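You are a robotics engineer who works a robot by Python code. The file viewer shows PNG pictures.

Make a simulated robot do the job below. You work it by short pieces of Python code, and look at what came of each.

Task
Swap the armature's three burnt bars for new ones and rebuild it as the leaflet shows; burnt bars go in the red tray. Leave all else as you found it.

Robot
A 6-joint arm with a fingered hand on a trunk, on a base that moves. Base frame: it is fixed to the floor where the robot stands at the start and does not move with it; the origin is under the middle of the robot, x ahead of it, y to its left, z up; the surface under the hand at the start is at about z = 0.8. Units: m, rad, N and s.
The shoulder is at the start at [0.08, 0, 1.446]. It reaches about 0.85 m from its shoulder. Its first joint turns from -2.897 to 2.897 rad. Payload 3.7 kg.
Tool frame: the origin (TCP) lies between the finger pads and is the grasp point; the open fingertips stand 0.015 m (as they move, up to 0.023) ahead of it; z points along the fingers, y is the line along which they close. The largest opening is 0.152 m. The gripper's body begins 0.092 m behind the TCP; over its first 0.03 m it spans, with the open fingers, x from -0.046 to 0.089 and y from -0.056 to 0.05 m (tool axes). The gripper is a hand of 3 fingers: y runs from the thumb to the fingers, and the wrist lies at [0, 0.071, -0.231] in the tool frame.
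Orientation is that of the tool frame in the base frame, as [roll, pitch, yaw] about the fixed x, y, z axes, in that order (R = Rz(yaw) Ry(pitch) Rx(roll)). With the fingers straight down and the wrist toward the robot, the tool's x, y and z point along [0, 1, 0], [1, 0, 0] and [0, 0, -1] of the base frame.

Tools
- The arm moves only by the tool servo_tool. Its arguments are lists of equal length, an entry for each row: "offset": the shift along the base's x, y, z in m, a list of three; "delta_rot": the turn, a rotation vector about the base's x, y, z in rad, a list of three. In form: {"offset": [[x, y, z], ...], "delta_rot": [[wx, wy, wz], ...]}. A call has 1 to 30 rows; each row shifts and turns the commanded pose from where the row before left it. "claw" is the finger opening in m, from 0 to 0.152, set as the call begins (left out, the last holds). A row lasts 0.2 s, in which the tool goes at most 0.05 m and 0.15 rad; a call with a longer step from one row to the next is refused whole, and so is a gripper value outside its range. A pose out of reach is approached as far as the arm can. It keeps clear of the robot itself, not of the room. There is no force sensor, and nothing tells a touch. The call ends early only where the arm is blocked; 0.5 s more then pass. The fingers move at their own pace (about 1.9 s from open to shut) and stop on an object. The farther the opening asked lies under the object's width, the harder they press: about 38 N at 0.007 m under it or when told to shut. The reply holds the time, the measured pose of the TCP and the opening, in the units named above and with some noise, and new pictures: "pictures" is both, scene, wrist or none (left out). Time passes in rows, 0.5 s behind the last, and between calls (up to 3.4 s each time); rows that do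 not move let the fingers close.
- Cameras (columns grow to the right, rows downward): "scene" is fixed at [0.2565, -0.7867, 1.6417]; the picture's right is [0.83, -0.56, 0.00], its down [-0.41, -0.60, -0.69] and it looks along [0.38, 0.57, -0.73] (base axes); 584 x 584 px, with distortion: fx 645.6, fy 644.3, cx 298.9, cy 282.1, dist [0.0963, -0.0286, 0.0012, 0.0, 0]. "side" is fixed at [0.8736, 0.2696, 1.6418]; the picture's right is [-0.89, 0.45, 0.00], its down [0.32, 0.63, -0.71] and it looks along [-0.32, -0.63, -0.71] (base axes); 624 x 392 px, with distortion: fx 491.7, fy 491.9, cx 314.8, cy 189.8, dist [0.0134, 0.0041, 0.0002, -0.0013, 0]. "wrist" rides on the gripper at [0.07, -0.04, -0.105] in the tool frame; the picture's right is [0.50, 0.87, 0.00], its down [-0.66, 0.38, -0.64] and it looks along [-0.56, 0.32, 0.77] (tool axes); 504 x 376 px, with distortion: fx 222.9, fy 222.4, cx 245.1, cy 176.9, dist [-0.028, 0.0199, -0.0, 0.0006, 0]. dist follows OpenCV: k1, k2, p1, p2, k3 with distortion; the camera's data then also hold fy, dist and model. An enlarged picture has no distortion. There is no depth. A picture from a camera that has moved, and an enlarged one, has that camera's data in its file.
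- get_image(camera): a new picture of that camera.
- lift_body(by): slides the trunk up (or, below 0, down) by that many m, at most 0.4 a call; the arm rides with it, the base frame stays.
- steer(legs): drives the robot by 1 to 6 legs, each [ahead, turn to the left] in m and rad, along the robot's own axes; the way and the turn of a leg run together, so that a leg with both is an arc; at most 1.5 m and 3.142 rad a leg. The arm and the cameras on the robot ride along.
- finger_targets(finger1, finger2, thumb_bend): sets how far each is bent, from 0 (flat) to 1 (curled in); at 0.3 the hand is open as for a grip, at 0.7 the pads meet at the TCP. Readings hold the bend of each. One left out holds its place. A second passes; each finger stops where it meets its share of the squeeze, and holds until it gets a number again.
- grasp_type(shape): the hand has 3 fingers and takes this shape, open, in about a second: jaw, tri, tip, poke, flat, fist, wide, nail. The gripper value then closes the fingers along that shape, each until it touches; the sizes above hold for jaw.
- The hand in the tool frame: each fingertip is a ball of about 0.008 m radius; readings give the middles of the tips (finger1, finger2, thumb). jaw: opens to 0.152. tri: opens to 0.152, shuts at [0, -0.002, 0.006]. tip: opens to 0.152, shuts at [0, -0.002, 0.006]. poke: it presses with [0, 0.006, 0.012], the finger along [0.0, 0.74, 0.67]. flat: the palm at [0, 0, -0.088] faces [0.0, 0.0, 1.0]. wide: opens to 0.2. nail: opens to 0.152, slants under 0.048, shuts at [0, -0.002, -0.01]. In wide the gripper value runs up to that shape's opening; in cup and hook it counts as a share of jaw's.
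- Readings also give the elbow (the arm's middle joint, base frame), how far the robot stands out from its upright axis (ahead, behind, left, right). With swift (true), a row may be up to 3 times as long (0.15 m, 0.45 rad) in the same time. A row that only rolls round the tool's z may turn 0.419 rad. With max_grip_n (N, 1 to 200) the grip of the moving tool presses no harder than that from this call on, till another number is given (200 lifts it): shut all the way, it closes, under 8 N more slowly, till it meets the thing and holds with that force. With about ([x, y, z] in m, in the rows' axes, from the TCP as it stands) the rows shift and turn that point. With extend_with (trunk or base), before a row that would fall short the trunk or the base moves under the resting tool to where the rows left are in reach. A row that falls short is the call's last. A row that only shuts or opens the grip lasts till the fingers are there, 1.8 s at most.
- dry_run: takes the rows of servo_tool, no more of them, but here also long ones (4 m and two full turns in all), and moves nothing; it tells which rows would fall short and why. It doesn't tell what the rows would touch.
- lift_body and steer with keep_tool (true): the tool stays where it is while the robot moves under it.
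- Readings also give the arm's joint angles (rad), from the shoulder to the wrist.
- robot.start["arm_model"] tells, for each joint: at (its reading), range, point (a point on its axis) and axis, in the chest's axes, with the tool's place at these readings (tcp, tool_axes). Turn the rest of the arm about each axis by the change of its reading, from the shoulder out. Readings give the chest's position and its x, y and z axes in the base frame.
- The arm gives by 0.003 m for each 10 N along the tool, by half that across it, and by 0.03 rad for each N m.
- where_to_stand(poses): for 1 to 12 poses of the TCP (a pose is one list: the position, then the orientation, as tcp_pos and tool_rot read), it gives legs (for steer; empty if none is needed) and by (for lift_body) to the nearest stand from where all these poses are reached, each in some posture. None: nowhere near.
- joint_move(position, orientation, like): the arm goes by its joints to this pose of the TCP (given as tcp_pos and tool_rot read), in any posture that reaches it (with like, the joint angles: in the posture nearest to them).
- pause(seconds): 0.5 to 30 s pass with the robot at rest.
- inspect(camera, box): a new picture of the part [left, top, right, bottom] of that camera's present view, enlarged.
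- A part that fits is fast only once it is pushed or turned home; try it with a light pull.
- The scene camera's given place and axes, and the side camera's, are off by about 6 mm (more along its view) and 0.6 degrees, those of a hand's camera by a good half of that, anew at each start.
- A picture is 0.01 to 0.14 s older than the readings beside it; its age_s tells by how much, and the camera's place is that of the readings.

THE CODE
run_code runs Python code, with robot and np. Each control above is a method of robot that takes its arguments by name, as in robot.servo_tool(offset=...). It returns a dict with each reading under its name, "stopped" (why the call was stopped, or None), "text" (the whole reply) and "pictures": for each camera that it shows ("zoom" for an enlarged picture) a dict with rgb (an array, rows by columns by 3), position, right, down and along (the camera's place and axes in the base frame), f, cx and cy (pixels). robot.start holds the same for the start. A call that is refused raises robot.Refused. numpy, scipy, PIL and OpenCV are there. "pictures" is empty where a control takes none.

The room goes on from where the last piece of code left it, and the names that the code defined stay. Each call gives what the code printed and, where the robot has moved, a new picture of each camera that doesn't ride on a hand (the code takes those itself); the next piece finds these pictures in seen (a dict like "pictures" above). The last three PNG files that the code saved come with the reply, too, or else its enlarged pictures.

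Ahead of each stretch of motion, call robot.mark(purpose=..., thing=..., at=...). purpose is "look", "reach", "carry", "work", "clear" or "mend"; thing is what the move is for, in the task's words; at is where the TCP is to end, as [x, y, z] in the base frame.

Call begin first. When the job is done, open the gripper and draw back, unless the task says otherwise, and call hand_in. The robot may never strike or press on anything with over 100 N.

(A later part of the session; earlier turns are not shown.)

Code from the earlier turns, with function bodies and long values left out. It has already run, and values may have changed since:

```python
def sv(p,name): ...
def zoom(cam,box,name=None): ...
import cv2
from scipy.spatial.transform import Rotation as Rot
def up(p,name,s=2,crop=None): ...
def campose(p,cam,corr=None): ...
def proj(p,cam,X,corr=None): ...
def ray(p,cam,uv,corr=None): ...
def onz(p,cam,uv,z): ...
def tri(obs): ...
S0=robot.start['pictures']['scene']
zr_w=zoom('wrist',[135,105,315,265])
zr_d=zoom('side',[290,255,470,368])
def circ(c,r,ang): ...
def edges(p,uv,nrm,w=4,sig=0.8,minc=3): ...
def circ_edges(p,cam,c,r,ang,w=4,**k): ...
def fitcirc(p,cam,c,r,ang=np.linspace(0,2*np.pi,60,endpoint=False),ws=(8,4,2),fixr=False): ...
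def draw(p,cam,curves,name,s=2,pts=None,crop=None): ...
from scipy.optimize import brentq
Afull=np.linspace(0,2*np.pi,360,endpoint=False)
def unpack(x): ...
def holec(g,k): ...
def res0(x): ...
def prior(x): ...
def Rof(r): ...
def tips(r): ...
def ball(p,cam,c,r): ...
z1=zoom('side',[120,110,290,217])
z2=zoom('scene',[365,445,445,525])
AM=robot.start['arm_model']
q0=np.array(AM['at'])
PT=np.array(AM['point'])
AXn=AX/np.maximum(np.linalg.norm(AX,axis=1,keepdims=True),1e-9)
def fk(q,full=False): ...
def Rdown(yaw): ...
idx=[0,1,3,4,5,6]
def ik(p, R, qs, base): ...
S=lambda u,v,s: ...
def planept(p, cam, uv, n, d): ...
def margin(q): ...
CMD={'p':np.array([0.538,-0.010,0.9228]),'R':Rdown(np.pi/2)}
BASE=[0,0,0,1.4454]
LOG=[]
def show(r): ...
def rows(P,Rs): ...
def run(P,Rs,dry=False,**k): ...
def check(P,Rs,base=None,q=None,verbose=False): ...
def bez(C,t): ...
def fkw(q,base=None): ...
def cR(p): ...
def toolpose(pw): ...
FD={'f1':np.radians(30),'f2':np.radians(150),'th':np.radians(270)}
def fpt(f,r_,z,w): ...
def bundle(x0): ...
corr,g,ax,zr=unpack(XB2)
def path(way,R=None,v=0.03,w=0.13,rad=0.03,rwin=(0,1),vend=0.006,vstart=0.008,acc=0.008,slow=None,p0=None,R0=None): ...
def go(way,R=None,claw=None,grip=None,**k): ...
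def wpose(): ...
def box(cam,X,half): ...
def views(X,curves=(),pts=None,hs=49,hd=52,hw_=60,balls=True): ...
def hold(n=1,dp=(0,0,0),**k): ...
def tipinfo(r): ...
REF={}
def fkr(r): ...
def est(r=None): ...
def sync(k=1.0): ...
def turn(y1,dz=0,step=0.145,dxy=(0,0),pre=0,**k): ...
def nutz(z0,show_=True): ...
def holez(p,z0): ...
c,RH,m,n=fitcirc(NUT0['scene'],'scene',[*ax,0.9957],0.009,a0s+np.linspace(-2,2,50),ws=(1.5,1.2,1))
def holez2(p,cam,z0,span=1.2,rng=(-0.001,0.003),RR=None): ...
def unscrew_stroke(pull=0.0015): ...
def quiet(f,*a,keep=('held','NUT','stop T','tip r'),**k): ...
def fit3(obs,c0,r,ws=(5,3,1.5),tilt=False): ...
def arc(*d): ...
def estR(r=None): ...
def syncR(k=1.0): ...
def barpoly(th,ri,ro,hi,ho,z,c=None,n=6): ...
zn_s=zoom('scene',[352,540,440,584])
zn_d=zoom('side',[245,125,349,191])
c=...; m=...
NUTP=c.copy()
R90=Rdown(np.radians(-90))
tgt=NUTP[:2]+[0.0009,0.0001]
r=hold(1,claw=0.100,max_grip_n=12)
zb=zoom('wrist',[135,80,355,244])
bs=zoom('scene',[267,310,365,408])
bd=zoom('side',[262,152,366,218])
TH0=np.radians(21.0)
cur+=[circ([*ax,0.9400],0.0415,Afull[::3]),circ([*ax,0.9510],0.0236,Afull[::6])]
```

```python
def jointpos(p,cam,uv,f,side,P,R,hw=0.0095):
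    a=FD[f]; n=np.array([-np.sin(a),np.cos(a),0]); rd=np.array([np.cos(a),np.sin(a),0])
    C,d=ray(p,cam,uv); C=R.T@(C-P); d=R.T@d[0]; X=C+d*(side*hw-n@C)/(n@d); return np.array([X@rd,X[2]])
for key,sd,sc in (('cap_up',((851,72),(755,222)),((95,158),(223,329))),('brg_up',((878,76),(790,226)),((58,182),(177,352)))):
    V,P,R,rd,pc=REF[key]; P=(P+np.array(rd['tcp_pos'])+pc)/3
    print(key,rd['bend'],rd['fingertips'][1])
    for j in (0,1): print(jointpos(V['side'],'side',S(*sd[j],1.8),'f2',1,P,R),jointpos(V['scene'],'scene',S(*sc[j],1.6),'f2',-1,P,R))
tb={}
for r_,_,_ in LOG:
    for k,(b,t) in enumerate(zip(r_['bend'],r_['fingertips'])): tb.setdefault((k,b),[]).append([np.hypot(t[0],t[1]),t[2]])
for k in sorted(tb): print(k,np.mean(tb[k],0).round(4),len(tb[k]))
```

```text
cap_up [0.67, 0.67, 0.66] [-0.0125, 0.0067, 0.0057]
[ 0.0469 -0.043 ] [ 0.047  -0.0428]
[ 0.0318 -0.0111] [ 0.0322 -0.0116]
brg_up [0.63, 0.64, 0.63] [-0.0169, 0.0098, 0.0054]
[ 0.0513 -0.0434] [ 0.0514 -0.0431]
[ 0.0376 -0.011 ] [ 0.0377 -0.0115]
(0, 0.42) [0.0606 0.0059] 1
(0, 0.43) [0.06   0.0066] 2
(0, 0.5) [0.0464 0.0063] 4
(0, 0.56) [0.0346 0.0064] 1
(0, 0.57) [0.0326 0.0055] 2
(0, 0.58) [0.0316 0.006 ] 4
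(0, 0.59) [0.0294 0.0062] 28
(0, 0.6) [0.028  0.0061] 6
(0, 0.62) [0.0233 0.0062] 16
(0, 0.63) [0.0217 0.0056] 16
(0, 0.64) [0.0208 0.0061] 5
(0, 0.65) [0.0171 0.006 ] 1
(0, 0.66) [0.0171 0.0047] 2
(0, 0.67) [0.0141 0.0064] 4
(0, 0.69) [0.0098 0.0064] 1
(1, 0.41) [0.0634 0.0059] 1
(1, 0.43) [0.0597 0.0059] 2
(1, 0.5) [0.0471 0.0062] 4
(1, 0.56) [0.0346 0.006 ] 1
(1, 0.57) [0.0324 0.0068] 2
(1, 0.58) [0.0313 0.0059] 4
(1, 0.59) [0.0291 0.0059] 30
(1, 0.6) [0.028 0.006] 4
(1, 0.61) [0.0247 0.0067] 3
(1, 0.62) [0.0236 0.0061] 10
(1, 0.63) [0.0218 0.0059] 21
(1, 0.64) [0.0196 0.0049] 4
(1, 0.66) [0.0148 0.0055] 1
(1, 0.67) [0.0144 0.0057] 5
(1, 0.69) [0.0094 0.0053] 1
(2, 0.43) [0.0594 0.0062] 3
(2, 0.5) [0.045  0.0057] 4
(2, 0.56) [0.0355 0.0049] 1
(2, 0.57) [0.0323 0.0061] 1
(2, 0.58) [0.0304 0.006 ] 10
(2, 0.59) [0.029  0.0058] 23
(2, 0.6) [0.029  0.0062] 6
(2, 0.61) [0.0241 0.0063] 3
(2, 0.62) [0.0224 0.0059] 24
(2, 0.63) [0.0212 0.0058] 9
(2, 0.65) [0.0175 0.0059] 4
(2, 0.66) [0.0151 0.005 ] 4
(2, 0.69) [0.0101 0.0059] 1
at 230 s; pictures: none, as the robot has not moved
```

```python
def Rz(a): return Rot.from_euler('z',a).as_matrix()
def tilt(dirang,t):  # the hand's body leans toward dirang
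    return Rot.from_rotvec(t*np.array([-np.sin(dirang),np.cos(dirang),0])).as_matrix()
# fast closed-form-ish IK by Newton
def fkq(q):
    R=np.eye(3); t=np.zeros(3); Ps=[];As=[]
    for i in idx:
        Ps.append(R@PT[i]+t); As.append(R@AXn[i]); Ri=cv2.Rodrigues(AXn[i]*(q[i]-q0[i]))[0]
        t=R@(PT[i]-Ri@PT[i])+t; R=R@Ri
    return R@np.array(AM['tcp'])+t,R@TA,np.array(Ps),np.array(As)
u_,_,vt_=np.linalg.svd(np.array(AM['tool_axes']).T); TA=u_@vt_
def ik(p,R,qs,base):
    Rb=Rz(base[2]); pl=Rb.T@(np.array(p)-[base[0],base[1],base[3]]); Rl=Rb.T@R; q=np.array(qs,float).copy()
    for it in range(60):
        a,b,Ps,As=fkq(q); e=np.r_[pl-a,0.3*cv2.Rodrigues(Rl@b.T)[0].ravel()]
        if np.linalg.norm(e)<1e-6: break
        J=np.r_[np.cross(As,a-Ps).T,0.3*As.T]; d=np.linalg.solve(J.T@J+1e-5*np.eye(6),J.T@e); d*=min(1,0.4/np.abs(d).max()); q[idx]+=d; q[3]=max(q[3],0.27)
    return q,np.linalg.norm(e)
def reach(p,R,base):
    best=(-9,None)
    for qs in ([0,0.4,0,1.6,0.5,-1.5,2.4],[0,0.4,0,1.6,-0.5,-1.5,-2.4]):
        qs=np.array(qs,float); qs[0]=-(np.arctan2(p[1]-base[1],p[0]-base[0])-base[2]); q,e=ik(p,R,qs,base); q[6]=(q[6]+np.pi)%(2*np.pi)-np.pi; q[4]=(q[4]+np.pi)%(2*np.pi)-np.pi
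        m=min(margin(q)[0],q[3]-0.45) if e<1e-4 else -1-e
        if m>best[0]: best=(m,q)
    return best
E=lambda a:np.array([np.cos(a),np.sin(a),0]); D=np.radians
AX3=np.r_[ax,0]; NB_={1:holec(g,(2,0)),2:holec(g,(2,1)),3:holec(g,(2,3))}
def tests(base):
    out={}
    for th in (141,171,231):
        for nm,dy in (('f2',150),('f1',30)):
            R=tilt(D(th),D(18))@Rdown(D(th+dy)); ms=[reach(AX3+0.023*E(D(th))+[0,0,z],R,base) for z in (0.972,1.02)]
            out['x%d%s'%(th,nm)]=(min(m[0] for m in ms),ms[0][1])
            R=Rdown(D(th+dy)); ms=[reach(AX3+0.0305*E(D(th))+[0,0,z],R,base) for z in (0.98,1.015)]
            out['i%d%s'%(th,nm)]=(min(m[0] for m in ms),ms[0][1])
    for k,c in NB_.items():
        for nm,dy in (('f2',150),('f1',30)): out['r%d%s'%(k,nm)]=reach([c[0],c[1],0.853],Rdown(D(171.7+dy)),base)
    out['tray']=reach([0.792,-0.72,0.855],tilt(D(150),D(35))@Rdown(D(-85)),base)
    return out
for s_ in (0,0.06,0.10,0.14):
    for h in (1.30,1.35,1.40,1.45):
        base=[BASE[0]+s_*np.cos(BASE[2]),BASE[1]+s_*np.sin(BASE[2]),BASE[2],h]; o=tests(base)
        print(s_,h,' '.join('%s%s%.2f'%(k,'+' if v[1][6]<0 else '-',v[0]) for k,v in o.items() if v[0]>0.0))
```

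```text
0 1.3 x141f2-0.10 x171f2-0.13 x231f1+0.17 i231f1+0.01 r2f2-0.37 r3f2-0.47 r3f1+0.22
0 1.35 x141f2-0.07 x171f2-0.30 i171f2-0.09 x171f1+0.05 x231f1+0.16 i231f1+0.05 r2f2-0.07 r3f2-0.54
0 1.4 x141f2-0.04 i141f2-0.01 x171f2-0.43 i171f2-0.24 x171f1+0.15 x231f1+0.15 i231f1+0.08 r3f2-0.37
0 1.45 x141f2-0.01 i141f2-0.03 x171f2-0.54 i171f2-0.39 x171f1+0.26 i171f1+0.08 x231f1+0.13 i231f1+0.12
0.06 1.3 x141f2-0.08 x171f2-0.02 x231f1+0.07 r1f2-0.20 r2f2-0.26 r3f2-0.38 r3f1+0.13 tray-0.35
0.06 1.35 x141f2-0.05 x171f2-0.13 x231f1+0.15 i231f1+0.03 r1f2-0.26 r2f2-0.31 r3f2-0.45 r3f1+0.27
0.06 1.4 x141f2-0.01 x171f2-0.22 i171f2-0.15 x171f1+0.06 x231f1+0.14 i231f1+0.07 r2f2-0.39 r3f2-0.53 r3f1+0.27
0.06 1.45 i141f2-0.01 x171f2-0.34 i171f2-0.32 x171f1+0.18 x231f1+0.12 i231f1+0.11 r3f2-0.54
0.1 1.3 r1f2-0.14 r2f2-0.20 r2f1+0.13 r3f2-0.34 r3f1+0.03 tray-0.62
0.1 1.35 x141f2-0.02 x231f1+0.01 i231f1+0.01 r1f2-0.18 r2f2-0.24 r2f1+0.15 r3f2-0.40 r3f1+0.16 tray-0.36
0.1 1.4 x171f2-0.10 i171f2-0.11 x171f1+0.01 x231f1+0.12 i231f1+0.07 r1f2-0.23 r2f2-0.30 r3f2-0.47 r3f1+0.31
0.1 1.45 x171f2-0.23 i171f2-0.29 x171f1+0.13 x231f1+0.11 i231f1+0.12 r2f2-0.39 r3f2-0.56 r3f1+0.27
0.14 1.3 r1f2-0.08 r1f1+0.10 r2f2-0.14 r3f2-0.30 tray-0.82
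0.14 1.35 r1f2-0.11 r2f2-0.18 r2f1+0.14 r3f2-0.36 r3f1+0.07 tray-0.61
0.14 1.4 i171f2-0.08 x231f1+0.00 i231f1+0.07 r1f2-0.14 r2f2-0.22 r2f1+0.20 r3f2-0.42 r3f1+0.21 tray-0.28
0.14 1.45 x171f2-0.12 i171f2-0.24 x171f1+0.07 x231f1+0.08 i231f1+0.13 r1f2-0.21 r2f2-0.29 r3f2-0.50 r3f1+0.38
at 230 s; pictures: none, as the robot has not moved
```

```python
FT=np.array([[0.30,69.9,-50.5,81.5,-17,84.5,6],[0.60,56.4,-43.7,44.6,-10.5,28,6],[0.635,51.3,-43.2,37.6,-11.2,20.5,5.8],[0.67,47,-43,32,-11.3,14.3,5.8],[0.70,43,-42.7,26,-11.3,8,6],[0.74,40,-42.5,20,-13,0,2]])
def fchain(b):
    v=[np.interp(b,FT[:,0],FT[:,k])*1e-3 for k in range(1,7)]
    if 0.3<b<0.6:
        k=np.sin(np.pi*(b-0.3)/0.3); v[0]+=0.003*k; v[2]+=0.002*k
    return np.array([[0.0325,-0.108],v[0:2],v[2:4],v[4:6]])
def handpts(p,R,bends):
    out=[]
    for f,b in zip(('f1','f2','th'),bends):
        ch=fchain(b); X=np.c_[np.outer(ch[:,0],[np.cos(FD[f]),np.sin(FD[f])]),ch[:,1]]
        pts=np.concatenate([np.linspace(X[i],X[i+1],9) for i in range(3)]); out.append(pts@R.T+p)
    return out
def d_cyl(X,c,r,z0,z1):
    a=np.linalg.norm(X[:,:2]-c,axis=1)-r; b=np.maximum(X[:,2]-z1,z0-X[:,2]); return np.where((a>0)&(b>0),np.hypot(a,b),np.maximum(a,b))
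def d_bar(X,th,z1=0.9663):
    e=E(th)[:2]; t=np.array([-e[1],e[0]]); Q=X[:,:2]-ax; u=Q@e; v=abs(Q@t)
    poly=np.array([[0.0243,-0.0051],[0.0243,0.0051],[0.0358,0.0082],[0.0367,0],[0.0358,-0.0082]],np.float32)*1e3
    a=np.array([-cv2.pointPolygonTest(poly,(float(x*1e3),float(y*1e3)),True)*1e-3 for x,y in zip(u,v)])+0.001; b=X[:,2]-z1+0.001
    return np.where((a>0)&(b>0),np.hypot(a,b),np.maximum(a,b))-0.001
def clear(p,R,bends,th=None,Rf=0.008):
    H=handpts(p,R,bends); out={}
    for f,X in zip(('f1','f2','th'),H):
        out[f+' shaft']=min(d_cyl(X,ax,0.008,0.9,0.997).min(),d_cyl(X,ax,0.006,0.9,1.031).min())-Rf
        if th is None: out[f+' ring']=min(d_cyl(X,ax,0.037,0.8,0.9663).min(),d_cyl(X,ax,0.063,0.8,0.93).min())-Rf
        else:
            out[f+' bar']=d_bar(X,th).min()-Rf; out[f+' others']=min(d_bar(X,th+D(30*k)).min() for k in range(1,12))-Rf
    top=R.T@(np.r_[ax,1.031]-p); out['palm']=top[2]+0.088
    return {k:round(v*1e3,1) for k,v in out.items()}
def pinch(th,bA=0.72,rA=0.0192,tA=0.0008,hA=0.0018,tl=18,yawoff=0,B='f2',sg=1):
    yaw=th+{'f2':D(150),'f1':D(30)}[B]+D(yawoff); R=tilt(th,D(tl))@Rdown(yaw)
    A_={('f2',1):'f1',('f2',-1):'th',('f1',1):'th',('f1',-1):'f2'}[B,sg]
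    ch=fchain(bA)[-1]; tA_=np.array([ch[0]*np.cos(FD[A_]),ch[0]*np.sin(FD[A_]),ch[1]])
    Aw=AX3+rA*E(th)+sg*tA*E(th+np.pi/2)+[0,0,0.965+hA]
    return Aw-R@tA_,R
def loc(X,th): X=np.atleast_2d(X)-np.r_[ax,0.965]; return (np.c_[X@E(th),X@E(th+np.pi/2),X[:,2]]*1e3).round(1)
for bA in (0.70,0.72,0.74):
  for yo in (0,5,10):
    p,R=pinch(D(141),bA=bA,yawoff=yo)
    bB=brentq(lambda b:np.linalg.norm(handpts(p,R,(bA,b,0.38))[1][-1,:2]-ax)-0.0422,0.4,0.7)
    m,q=reach(p,R,BASE[:3]+[1.35])
    print(bA,yo,'bB %.3f'%bB,'B at',loc(handpts(p,R,(bA,bB,0.38))[1][-1],D(141)),clear(p,R,(bA,bB,0.38),D(141)),round(m,2))
```

```text
0.7 0 bB 0.640 B at [[41.8 -6.1 -5.3]] {'f1 shaft': np.float64(3.0), 'f1 bar': np.float64(-2.7), 'f1 others': np.float64(-0.2), 'f2 shaft': np.float64(26.2), 'f2 bar': np.float64(-2.3), 'f2 others': np.float64(0.1), 'th shaft': np.float64(46.1), 'th bar': np.float64(63.0), 'th others': np.float64(24.3), 'palm': np.float64(38.9)} 0.06
0.7 5 bB 0.641 B at [[42.  -4.1 -5.4]] {'f1 shaft': np.float64(2.6), 'f1 bar': np.float64(-2.7), 'f1 others': np.float64(0.0), 'f2 shaft': np.float64(26.2), 'f2 bar': np.float64(-2.3), 'f2 others': np.float64(1.6), 'th shaft': np.float64(49.0), 'th bar': np.float64(62.3), 'th others': np.float64(25.5), 'palm': np.float64(38.9)} 0.15
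0.7 10 bB 0.642 B at [[42.2 -2.  -5.4]] {'f1 shaft': np.float64(2.1), 'f1 bar': np.float64(-2.7), 'f1 others': np.float64(0.2), 'f2 shaft': np.float64(26.2), 'f2 bar': np.float64(-2.4), 'f2 others': np.float64(3.3), 'th shaft': np.float64(51.9), 'th bar': np.float64(61.7), 'th others': np.float64(26.7), 'palm': np.float64(38.9)} 0.23
0.72 0 bB 0.625 B at [[42.1 -2.7 -7.6]] {'f1 shaft': np.float64(2.8), 'f1 bar': np.float64(-2.7), 'f1 others': np.float64(-0.2), 'f2 shaft': np.float64(26.2), 'f2 bar': np.float64(-2.3), 'f2 others': np.float64(2.7), 'th shaft': np.float64(41.8), 'th bar': np.float64(61.1), 'th others': np.float64(21.0), 'palm': np.float64(36.9)} 0.07
0.72 5 bB 0.625 B at [[42.2 -0.5 -7.6]] {'f1 shaft': np.float64(2.4), 'f1 bar': np.float64(-2.7), 'f1 others': np.float64(-0.0), 'f2 shaft': np.float64(26.2), 'f2 bar': np.float64(-2.5), 'f2 others': np.float64(4.5), 'th shaft': np.float64(44.7), 'th bar': np.float64(60.5), 'th others': np.float64(22.3), 'palm': np.float64(36.9)} 0.16
0.72 10 bB 0.626 B at [[42.2  1.6 -7.6]] {'f1 shaft': np.float64(1.8), 'f1 bar': np.float64(-2.7), 'f1 others': np.float64(0.2), 'f2 shaft': np.float64(26.2), 'f2 bar': np.float64(-2.4), 'f2 others': np.float64(3.6), 'th shaft': np.float64(47.6), 'th bar': np.float64(59.8), 'th others': np.float64(23.4), 'palm': np.float64(36.9)} 0.24
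0.74 0 bB 0.612 B at [[42.2  0.8 -9.8]] {'f1 shaft': np.float64(2.7), 'f1 bar': np.float64(-2.7), 'f1 others': np.float64(-0.3), 'f2 shaft': np.float64(26.2), 'f2 bar': np.float64(-2.5), 'f2 others': np.float64(4.3), 'th shaft': np.float64(37.5), 'th bar': np.float64(59.5), 'th others': np.float64(17.9), 'palm': np.float64(34.9)} 0.08
0.74 5 bB 0.612 B at [[42.1  3.  -9.8]] {'f1 shaft': np.float64(2.2), 'f1 bar': np.float64(-2.7), 'f1 others': np.float64(-0.1), 'f2 shaft': np.float64(26.2), 'f2 bar': np.float64(-2.3), 'f2 others': np.float64(2.5), 'th shaft': np.float64(40.4), 'th bar': np.float64(58.9), 'th others': np.float64(19.2), 'palm': np.float64(34.9)} 0.17
0.74 10 bB 0.612 B at [[41.9  5.2 -9.7]] {'f1 shaft': np.float64(1.6), 'f1 bar': np.float64(-2.7), 'f1 others': np.float64(0.1), 'f2 shaft': np.float64(26.2), 'f2 bar': np.float64(-2.3), 'f2 others': np.float64(0.8), 'th shaft': np.float64(43.3), 'th bar': np.float64(58.2), 'th others': np.float64(20.5), 'palm': np.float64(34.9)} 0.25
at 230 s; pictures: none, as the robot has not moved
```

```python
def pathclear(P,Rs,bends):
    w={}
    for p,R in zip(P,Rs):
        for k,v in clear(p,R,bends).items(): w[k]=min(w.get(k,1e9),float(v))
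    print(w)
th=D(141); pg,Rg=pinch(th,bA=0.70,hA=0.001,tl=16,yawoff=8); print(pg)
H1=pg+0.016*E(th)+[0,0,0.04]
way=[[0.515,-0.60,0.97],[0.47,-0.47,1.09],H1+[-0.012,0,0.06],H1]
P,Rs=path(way,Rg,rad=[0.08,0.08,0.03],v=0.04,rwin=(0.1,0.8)); check(P,Rs); pathclear(P,Rs,(0.44,0.44,0.44))
robot.mark(purpose='reach',thing='burnt bar',at=H1.tolist())
r=run(P,Rs)
r=robot.lift_body(by=-0.118,keep_tool=True); show(r); BASE[3]=r['chest position'][2]
r=robot.finger_targets(finger1=0.70,finger2=0.56,thumb_bend=0.38); show(r); print(r['fingertips'],r['bend'],r['shape']); sync(); syncR()
T=tips(r); print(loc(T,th))
V=views(AX3+0.03*E(th)+[0,0,0.985],[ball(S0,'scene',T[0],0.008)],pts=T,hs=55,hd=60,hw_=110)
```

```text
[ 0.5441 -0.3423  0.9704]
rows 16 min margin 0.148 joint 7 row 15, max err 0.0000, min elbow 1.09 end q [-0.23  0.12  0.    1.9  -0.05 -1.18  2.85]
{'f1 shaft': 26.7, 'f1 ring': 40.3, 'f2 shaft': 79.3, 'f2 ring': 54.5, 'th shaft': 40.3, 'th ring': 43.1, 'palm': -104.0}
t 233.8 stop None tcp [ 0.532  -0.331   1.0106] err mm [0.3 1.2 0.2] rot err [-0.002  0.006 -0.007] open 0.1007 q [-0.24  0.13  0.    1.89 -0.06 -1.19  2.86] chest 1.4778
t 236.2 stop None tcp [ 0.5331 -0.3319  1.0117] err mm [1.4 0.3 1.3] rot err [ 0.     0.003 -0.008] open 0.1007 q [-0.24  0.31  0.    2.15 -0.05 -1.63  2.84] chest 1.3597
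t 237.5 stop None tcp [ 0.5321 -0.3316  1.0104] err mm [ 0.4  0.6 -0. ] rot err [-0.     0.004 -0.007] open 0.0868 q [-0.24  0.31  0.    2.15 -0.05 -1.63  2.84] chest 1.3598
[[0.0394, 0.022, 0.0099], [-0.0311, 0.0174, 0.0061], [0.0004, -0.0708, 0.0056]] [0.5, 0.56, 0.39] fingers
sync mm [0.7 0.4 0.6]
syncR [ 0.0003  0.0038 -0.0066]
[[ 12.   29.1  43.7]
 [ 74.   -2.   29.9]
 [ 13.8 -71.6  47.2]]
at 237 s; pictures: scene, side, a.png, b.png, c.png
```

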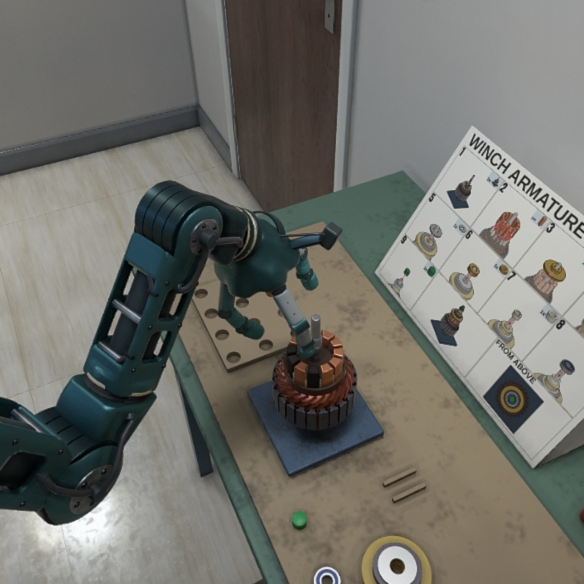

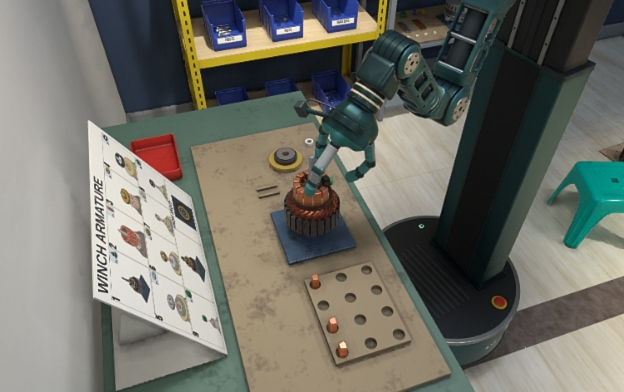

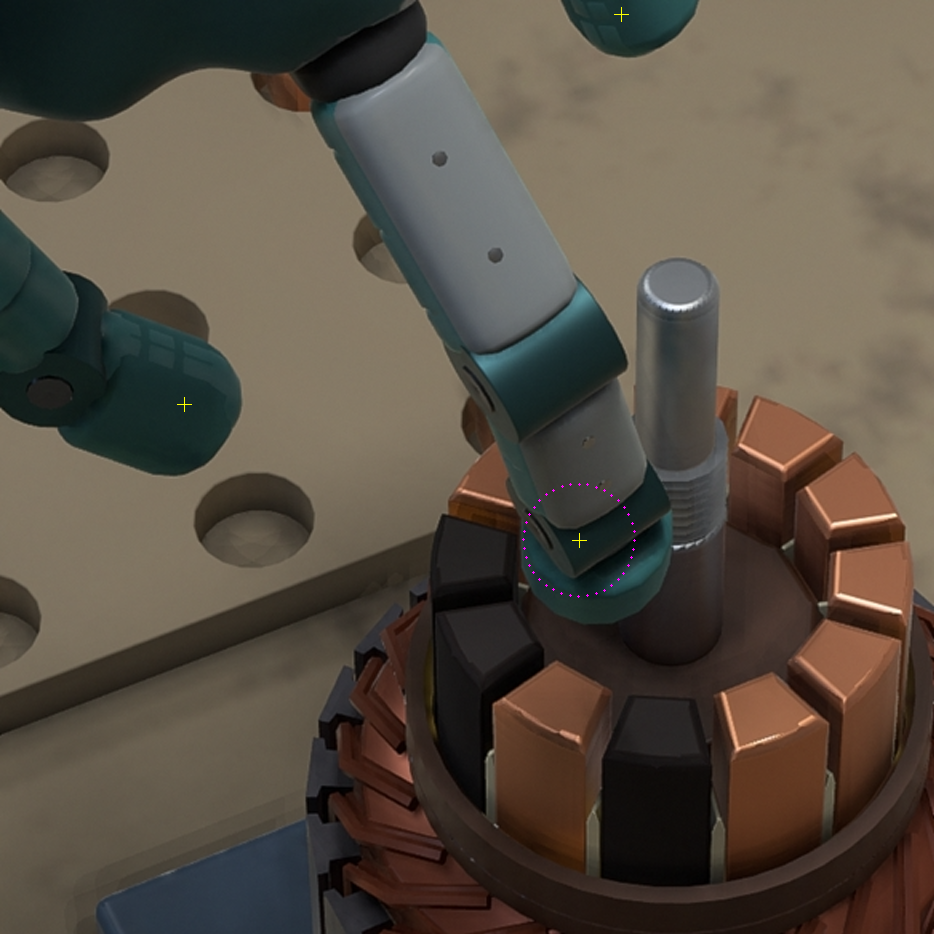

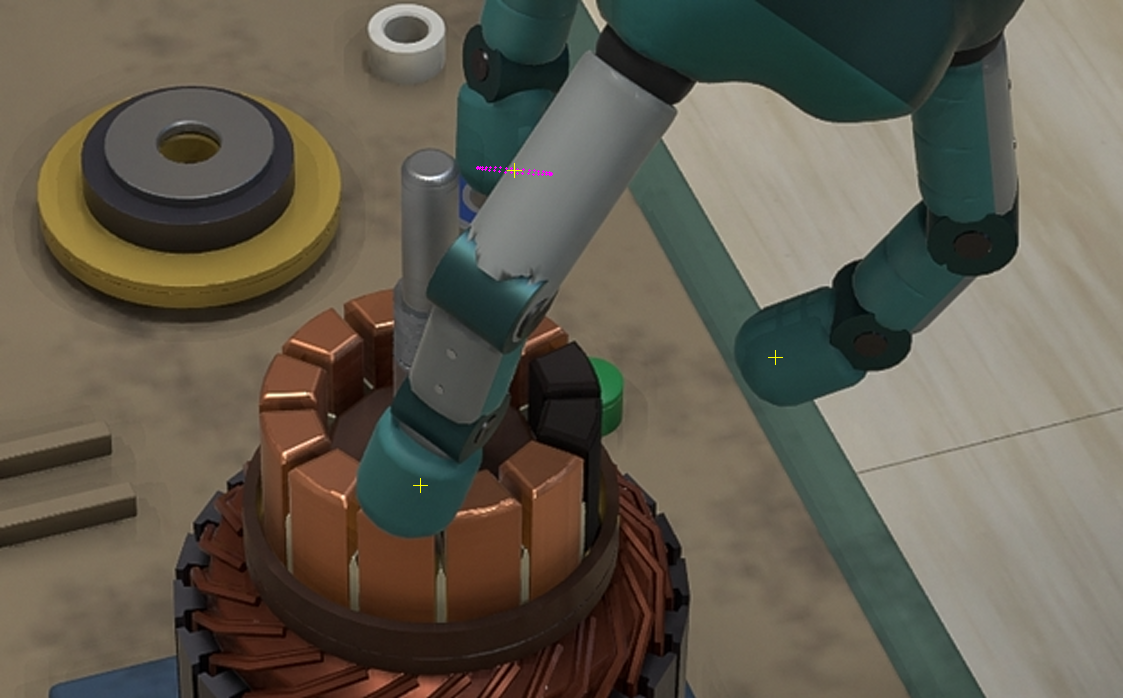

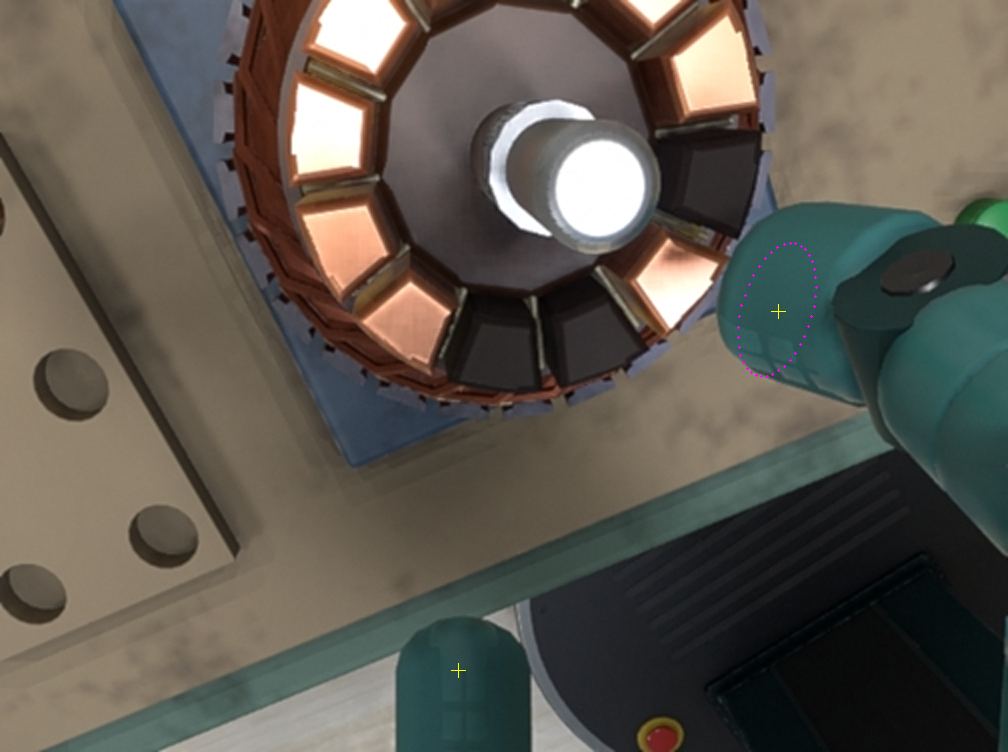

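```python
r=robot.pause(seconds=1.0); show(r); print(r['fingertips'],r['bend'],r['shape']); print(r['text'])
```

```text
t 238.5 stop None tcp [ 0.5322 -0.3316  1.0103] err mm [-0.2  0.2 -0.7] rot err [-0.001 -0.    -0.001] open 0.0721 q [-0.24  0.31  0.    2.15 -0.05 -1.63  2.84] chest 1.3598
[[0.0223, 0.0127, 0.0105], [-0.0311, 0.0174, 0.0061], [0.0004, -0.0708, 0.0056]] [0.6, 0.56, 0.39] fingers
clock: 238.5
tcp_pos: [0.5322, -0.3316, 1.0103]
tool_rot: [-3.038, -0.257, -1.085]
opening: 0.0721
shape: fingers
bend: [0.6, 0.56, 0.39]
fingertips: [[0.0223, 0.0127, 0.0105], [-0.0311, 0.0174, 0.0061], [0.0004, -0.0708, 0.0056]]
joint angles: [-0.236, 0.309, 0.0, 2.152, -0.054, -1.628, 2.838]
elbow: [0.24, -0.3844, 1.0444]
trunk travel left (down, up): [-0.72, 0.12]
robot x, y, heading: [0.0314, -0.4367, 0.08]
stands out: [0.587, 0.268, 0.304, 0.304]
chest position: [0.032, -0.4365, 1.3598]
chest axes: [[0.9966, 0.0826, 0.0], [-0.0826, 0.9966, 0.0], [0.0, 0.0, 1.0]]
at 238 s; pictures: scene, side
```

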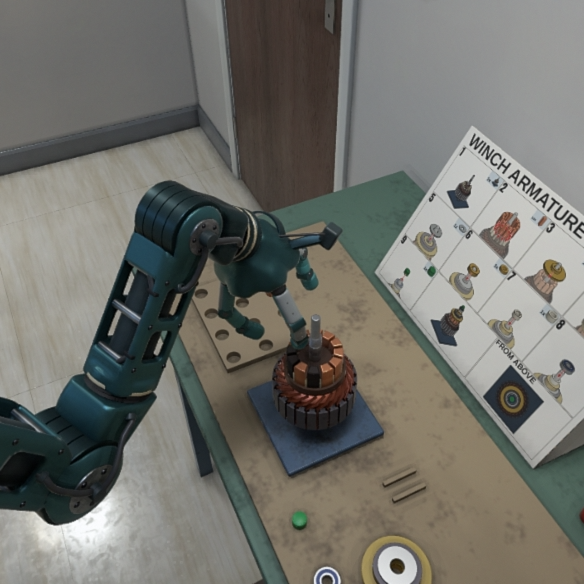

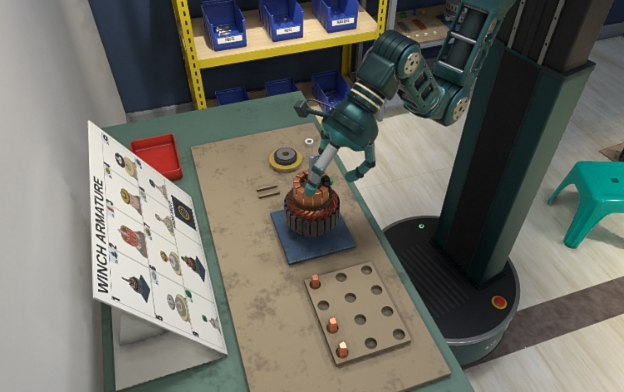

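```python
r=robot.pause(seconds=1.6); show(r); print(r['fingertips'],r['bend'],r['shape'])
T=tips(r); print(loc(T,th))
V=views(AX3+0.03*E(th)+[0,0,0.995],[],pts=T,hs=55,hd=60,hw_=110)
```

```text
t 240.1 stop None tcp [ 0.5322 -0.3316  1.0103] err mm [-0.2  0.2 -0.7] rot err [-0.001 -0.    -0.001] open 0.0611 q [-0.24  0.31  0.    2.15 -0.05 -1.63  2.84] chest 1.3598
[[0.0082, 0.0041, 0.006], [-0.0311, 0.0174, 0.0061], [0.0004, -0.0708, 0.0056]] [0.7, 0.56, 0.39] fingers
[[ 34.1   0.6  41.2]
 [ 73.9  -2.   29.8]
 [ 13.7 -71.6  47.1]]
at 240 s; pictures: scene, side, a.png, b.png, c.png
```

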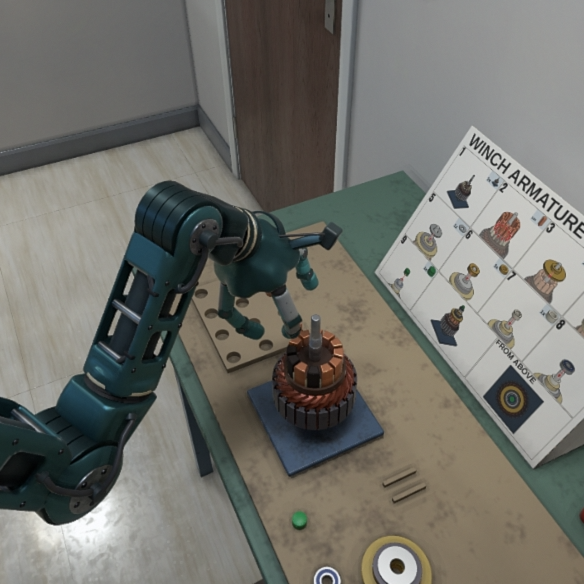

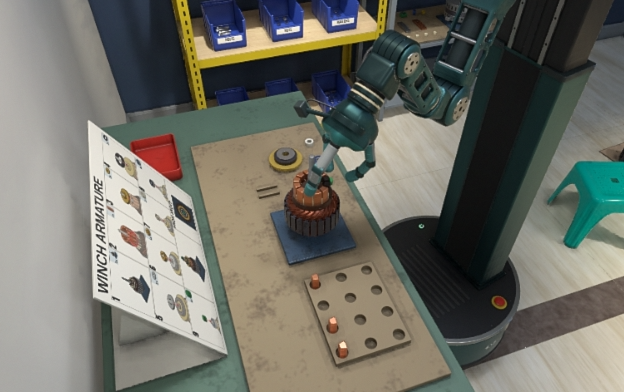

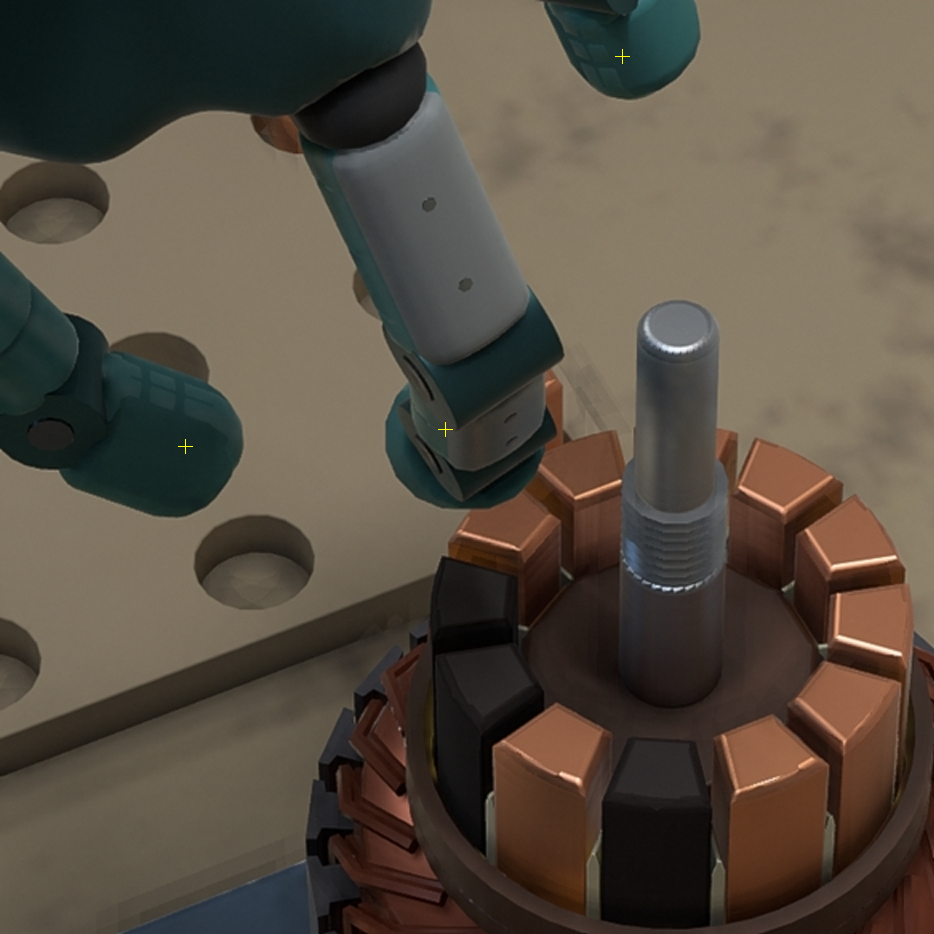

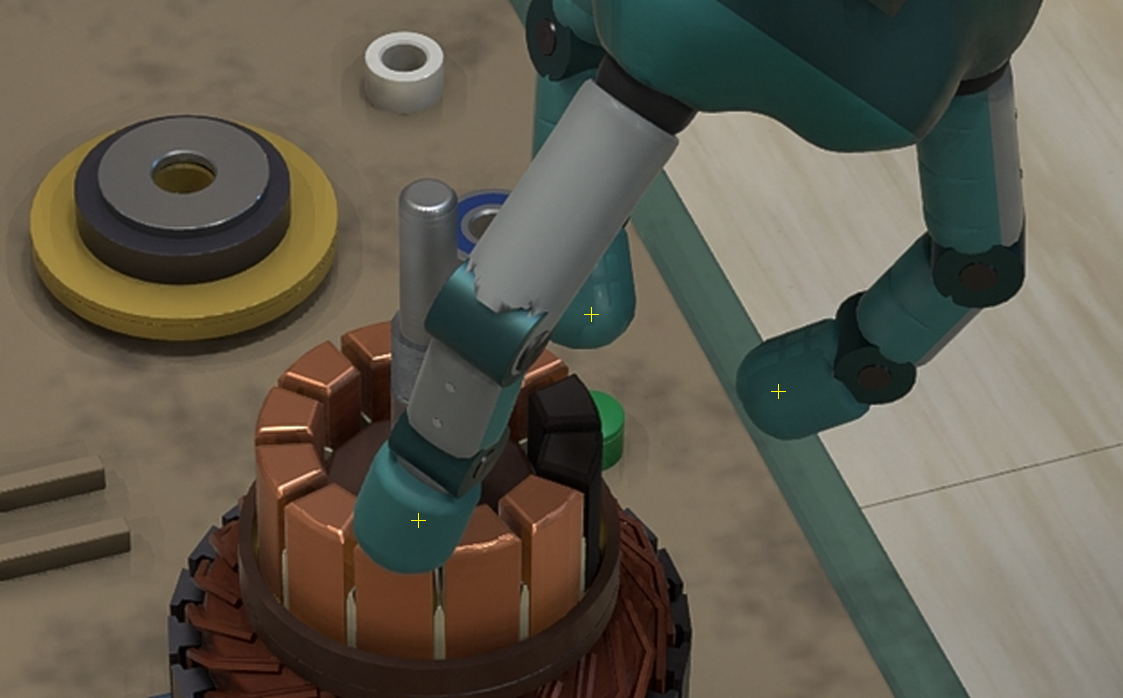

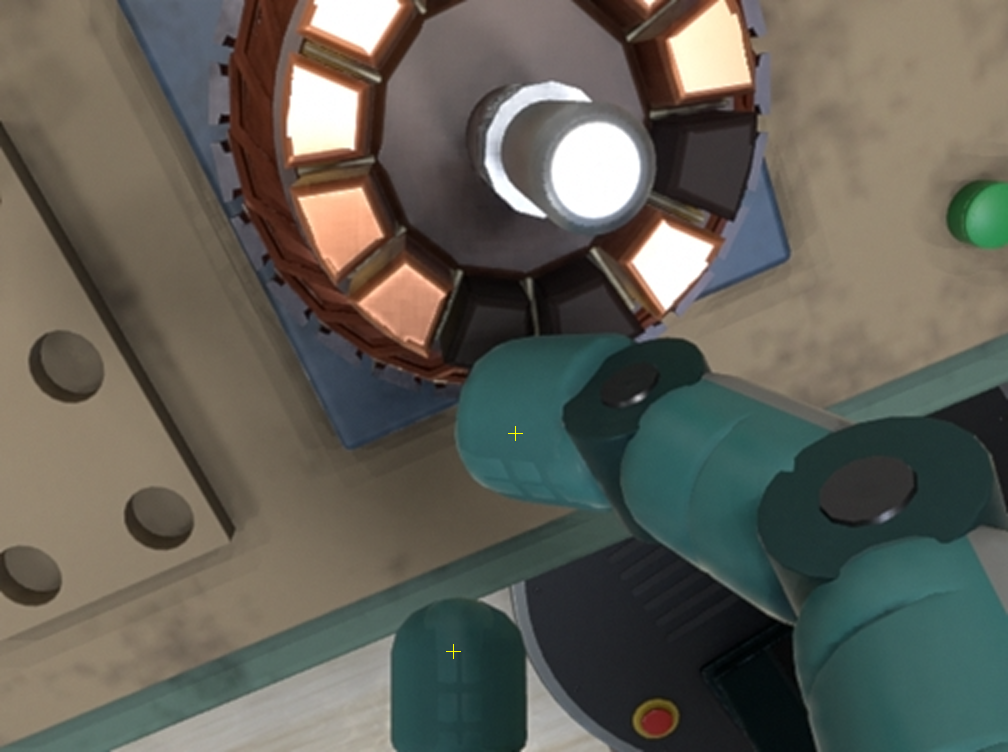

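```python
TAt=np.array([0.0080,0.0044,0.0060])
def pinch_target(th,R,rA=0.0192,tA=0.0008,hA=0.001,tip=None):
    return AX3+rA*E(th)+tA*E(th+np.pi/2)+[0,0,0.965+hA]-R@(TAt if tip is None else tip)
pg=pinch_target(th,Rg); pre=pg-0.001*E(th)+[0,0,0.005]
sync(0.7)
P,Rs=path([pre+[0,0,0.012],pre],Rg,rad=0.01,v=0.01,vstart=0.003,acc=0.003,vend=0.002); check(P,Rs)
for p_,R_ in zip(P,Rs): c=clear(p_,R_,(0.7,0.56,0.39),th); print(loc(p_+R_@TAt,th),c['f1 shaft'],c['f1 bar'],c['f1 others'])
robot.mark(purpose='reach',thing='burnt bar',at=pg.tolist())
r=run(P,Rs); sync(); syncR(); T=CMD['p']+np.array(r['fingertips'])@CMD['R'].T; print(loc(T,th),r['fingertips'])
ringcur=[barpoly(TH0+D(30*k),0.0243,0.0367,0.0051,0.0082,0.9650) for k in range(12)]
V=views(AX3+0.028*E(th)+[0,0,0.967],ringcur,pts=T,hs=40,hd=45,hw_=75)
```

```text
sync mm [ 0.  0. -0.]
rows 6 min margin 0.168 joint 7 row 0, max err 0.0000, min elbow 2.06 end q [-0.19  0.26  0.    2.06 -0.02 -1.48  2.81]
[[31.7  0.8 38.1]] 16.1 28.6 30.1
[[27.6  0.8 32.1]] 11.8 22.5 24.0
[[22.4  0.8 24. ]] 5.6 14.6 16.1
[[19.1  0.8 15.6]] 2.4 7.0 8.9
[[18.2  0.8  9.4]] 1.6 1.9 4.3
[[18.2  0.8  6. ]] 1.6 -0.7 2.4
t 241.5 stop None tcp [ 0.5452 -0.3406  0.9759] err mm [0.5 1.2 0.7] rot err [-0.003 -0.     0.001] open 0.0611 q [-0.2   0.26  0.    2.06 -0.03 -1.48  2.81] chest 1.3598
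sync mm [0.2 1.3 0.6]
syncR [-0.004  -0.0004  0.0013]
[[ 18.5  -0.5   6.7]
 [ 58.3  -2.9  -5. ]
 [ -1.3 -73.   12.7]] [[0.0082, 0.0041, 0.006], [-0.0311, 0.0174, 0.0061], [0.0004, -0.0708, 0.0056]]
at 242 s; pictures: scene, side, a.png, b.png, c.png
```

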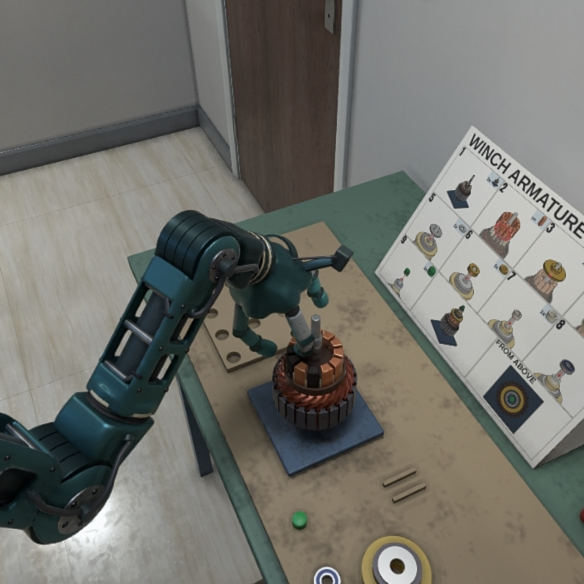

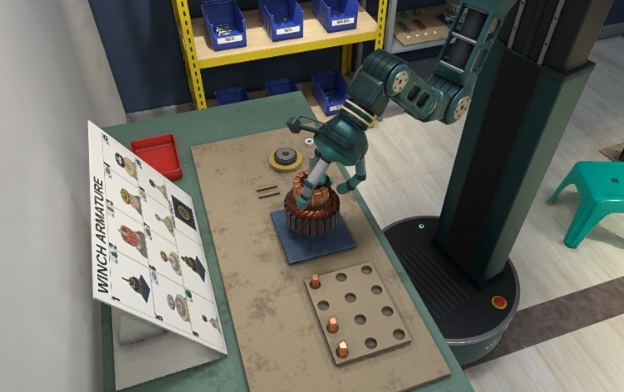

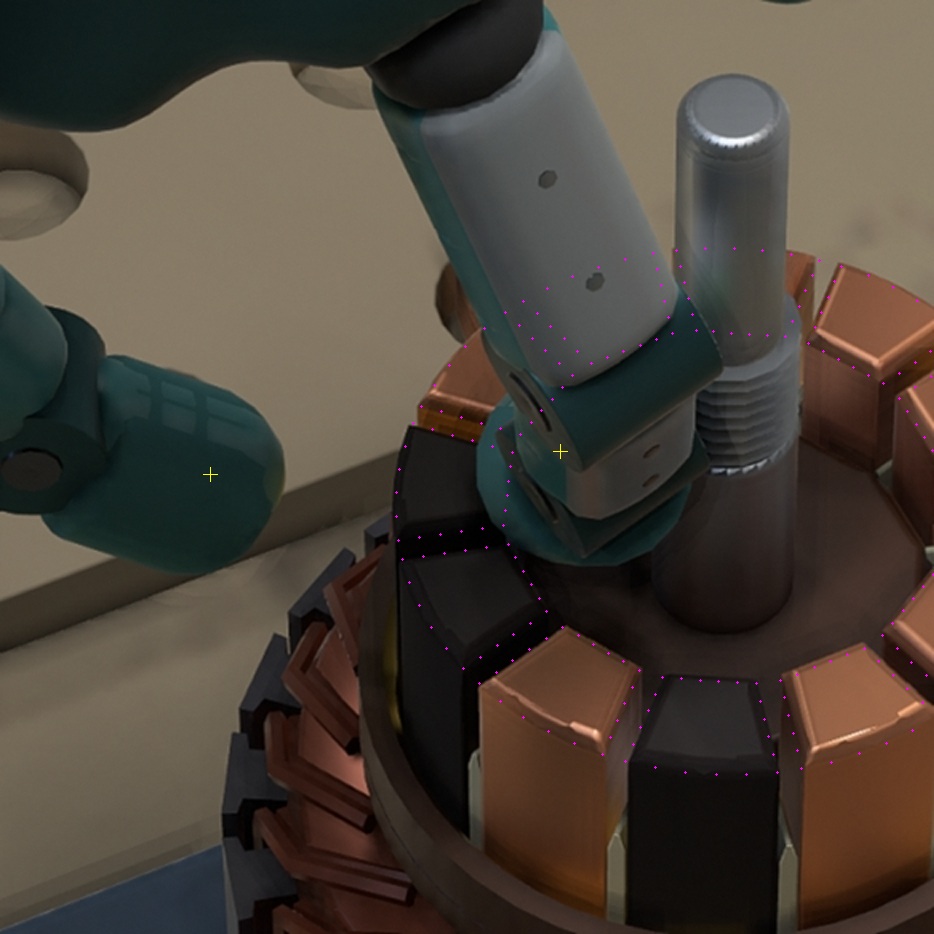

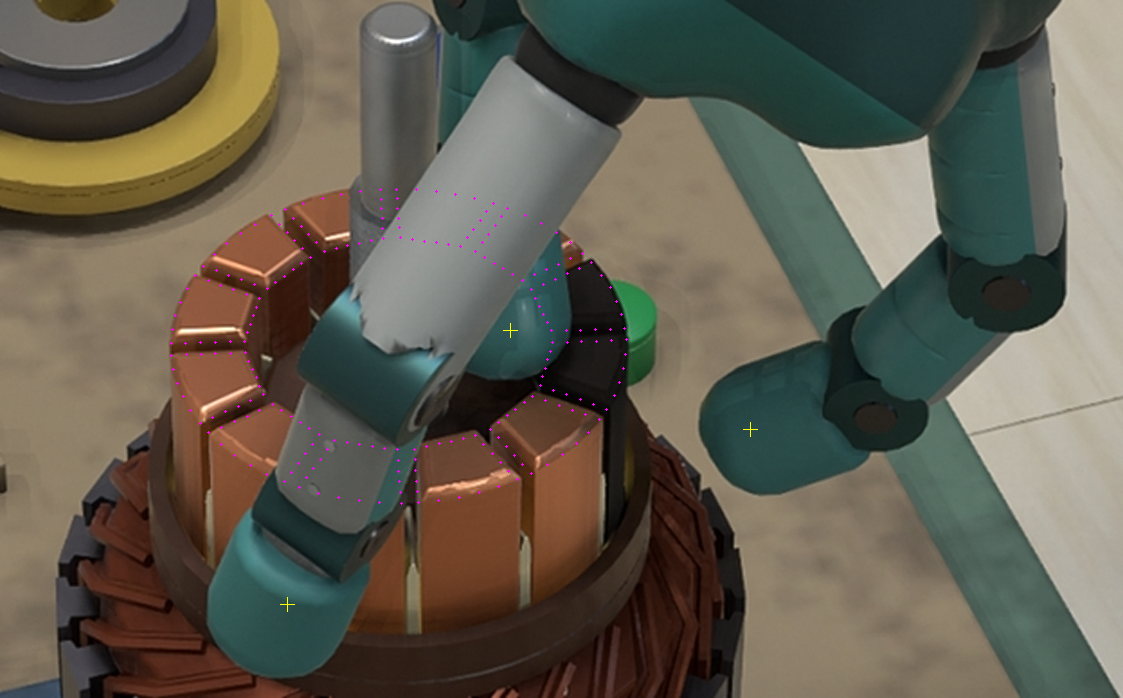

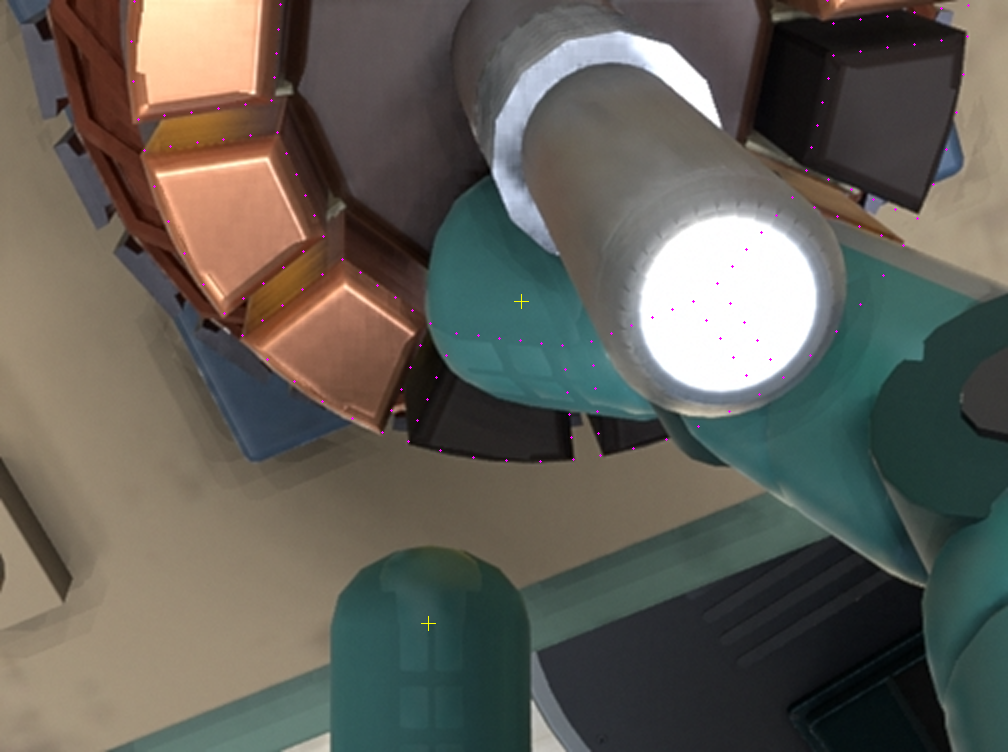

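```python
pg=pinch_target(th,CMD['R'],tA=0.0005)
r=go([pg],v=0.003,vstart=0.002,vend=0.0015); e_=est(); print('err',((e_-pg)*1e3).round(1)); T=e_+np.array(r['fingertips'])@estR().T; print(loc(T,th),r['fingertips'],r['chest axes'])
V=views(AX3+0.028*E(th)+[0,0,0.967],ringcur,pts=T,hs=40,hd=45,hw_=75)
```

```text
rows 2 min margin 0.191 joint 7 row 1, max err 0.0000, min elbow 2.05 end q [-0.2   0.25  0.    2.05 -0.03 -1.46  2.81]
t 242.2 stop None tcp [ 0.5439 -0.3412  0.9691] err mm [-0.2 -0.3 -1. ] rot err [ 0.001  0.    -0.   ] open 0.0611 q [-0.2   0.24  0.    2.05 -0.03 -1.46  2.81] chest 1.3598
err [-0.7 -0.  -0.5]
[[ 19.4   0.7   0.6]
 [ 59.2  -1.6 -11.1]
 [ -0.3 -71.7   6.6]] [[0.0082, 0.0041, 0.006], [-0.0311, 0.0174, 0.0061], [0.0004, -0.0708, 0.0056]] [[0.9966, 0.0826, 0.0], [-0.0826, 0.9966, 0.0], [0.0, 0.0, 1.0]]
at 242 s; pictures: scene, side, a.png, b.png, c.png
```

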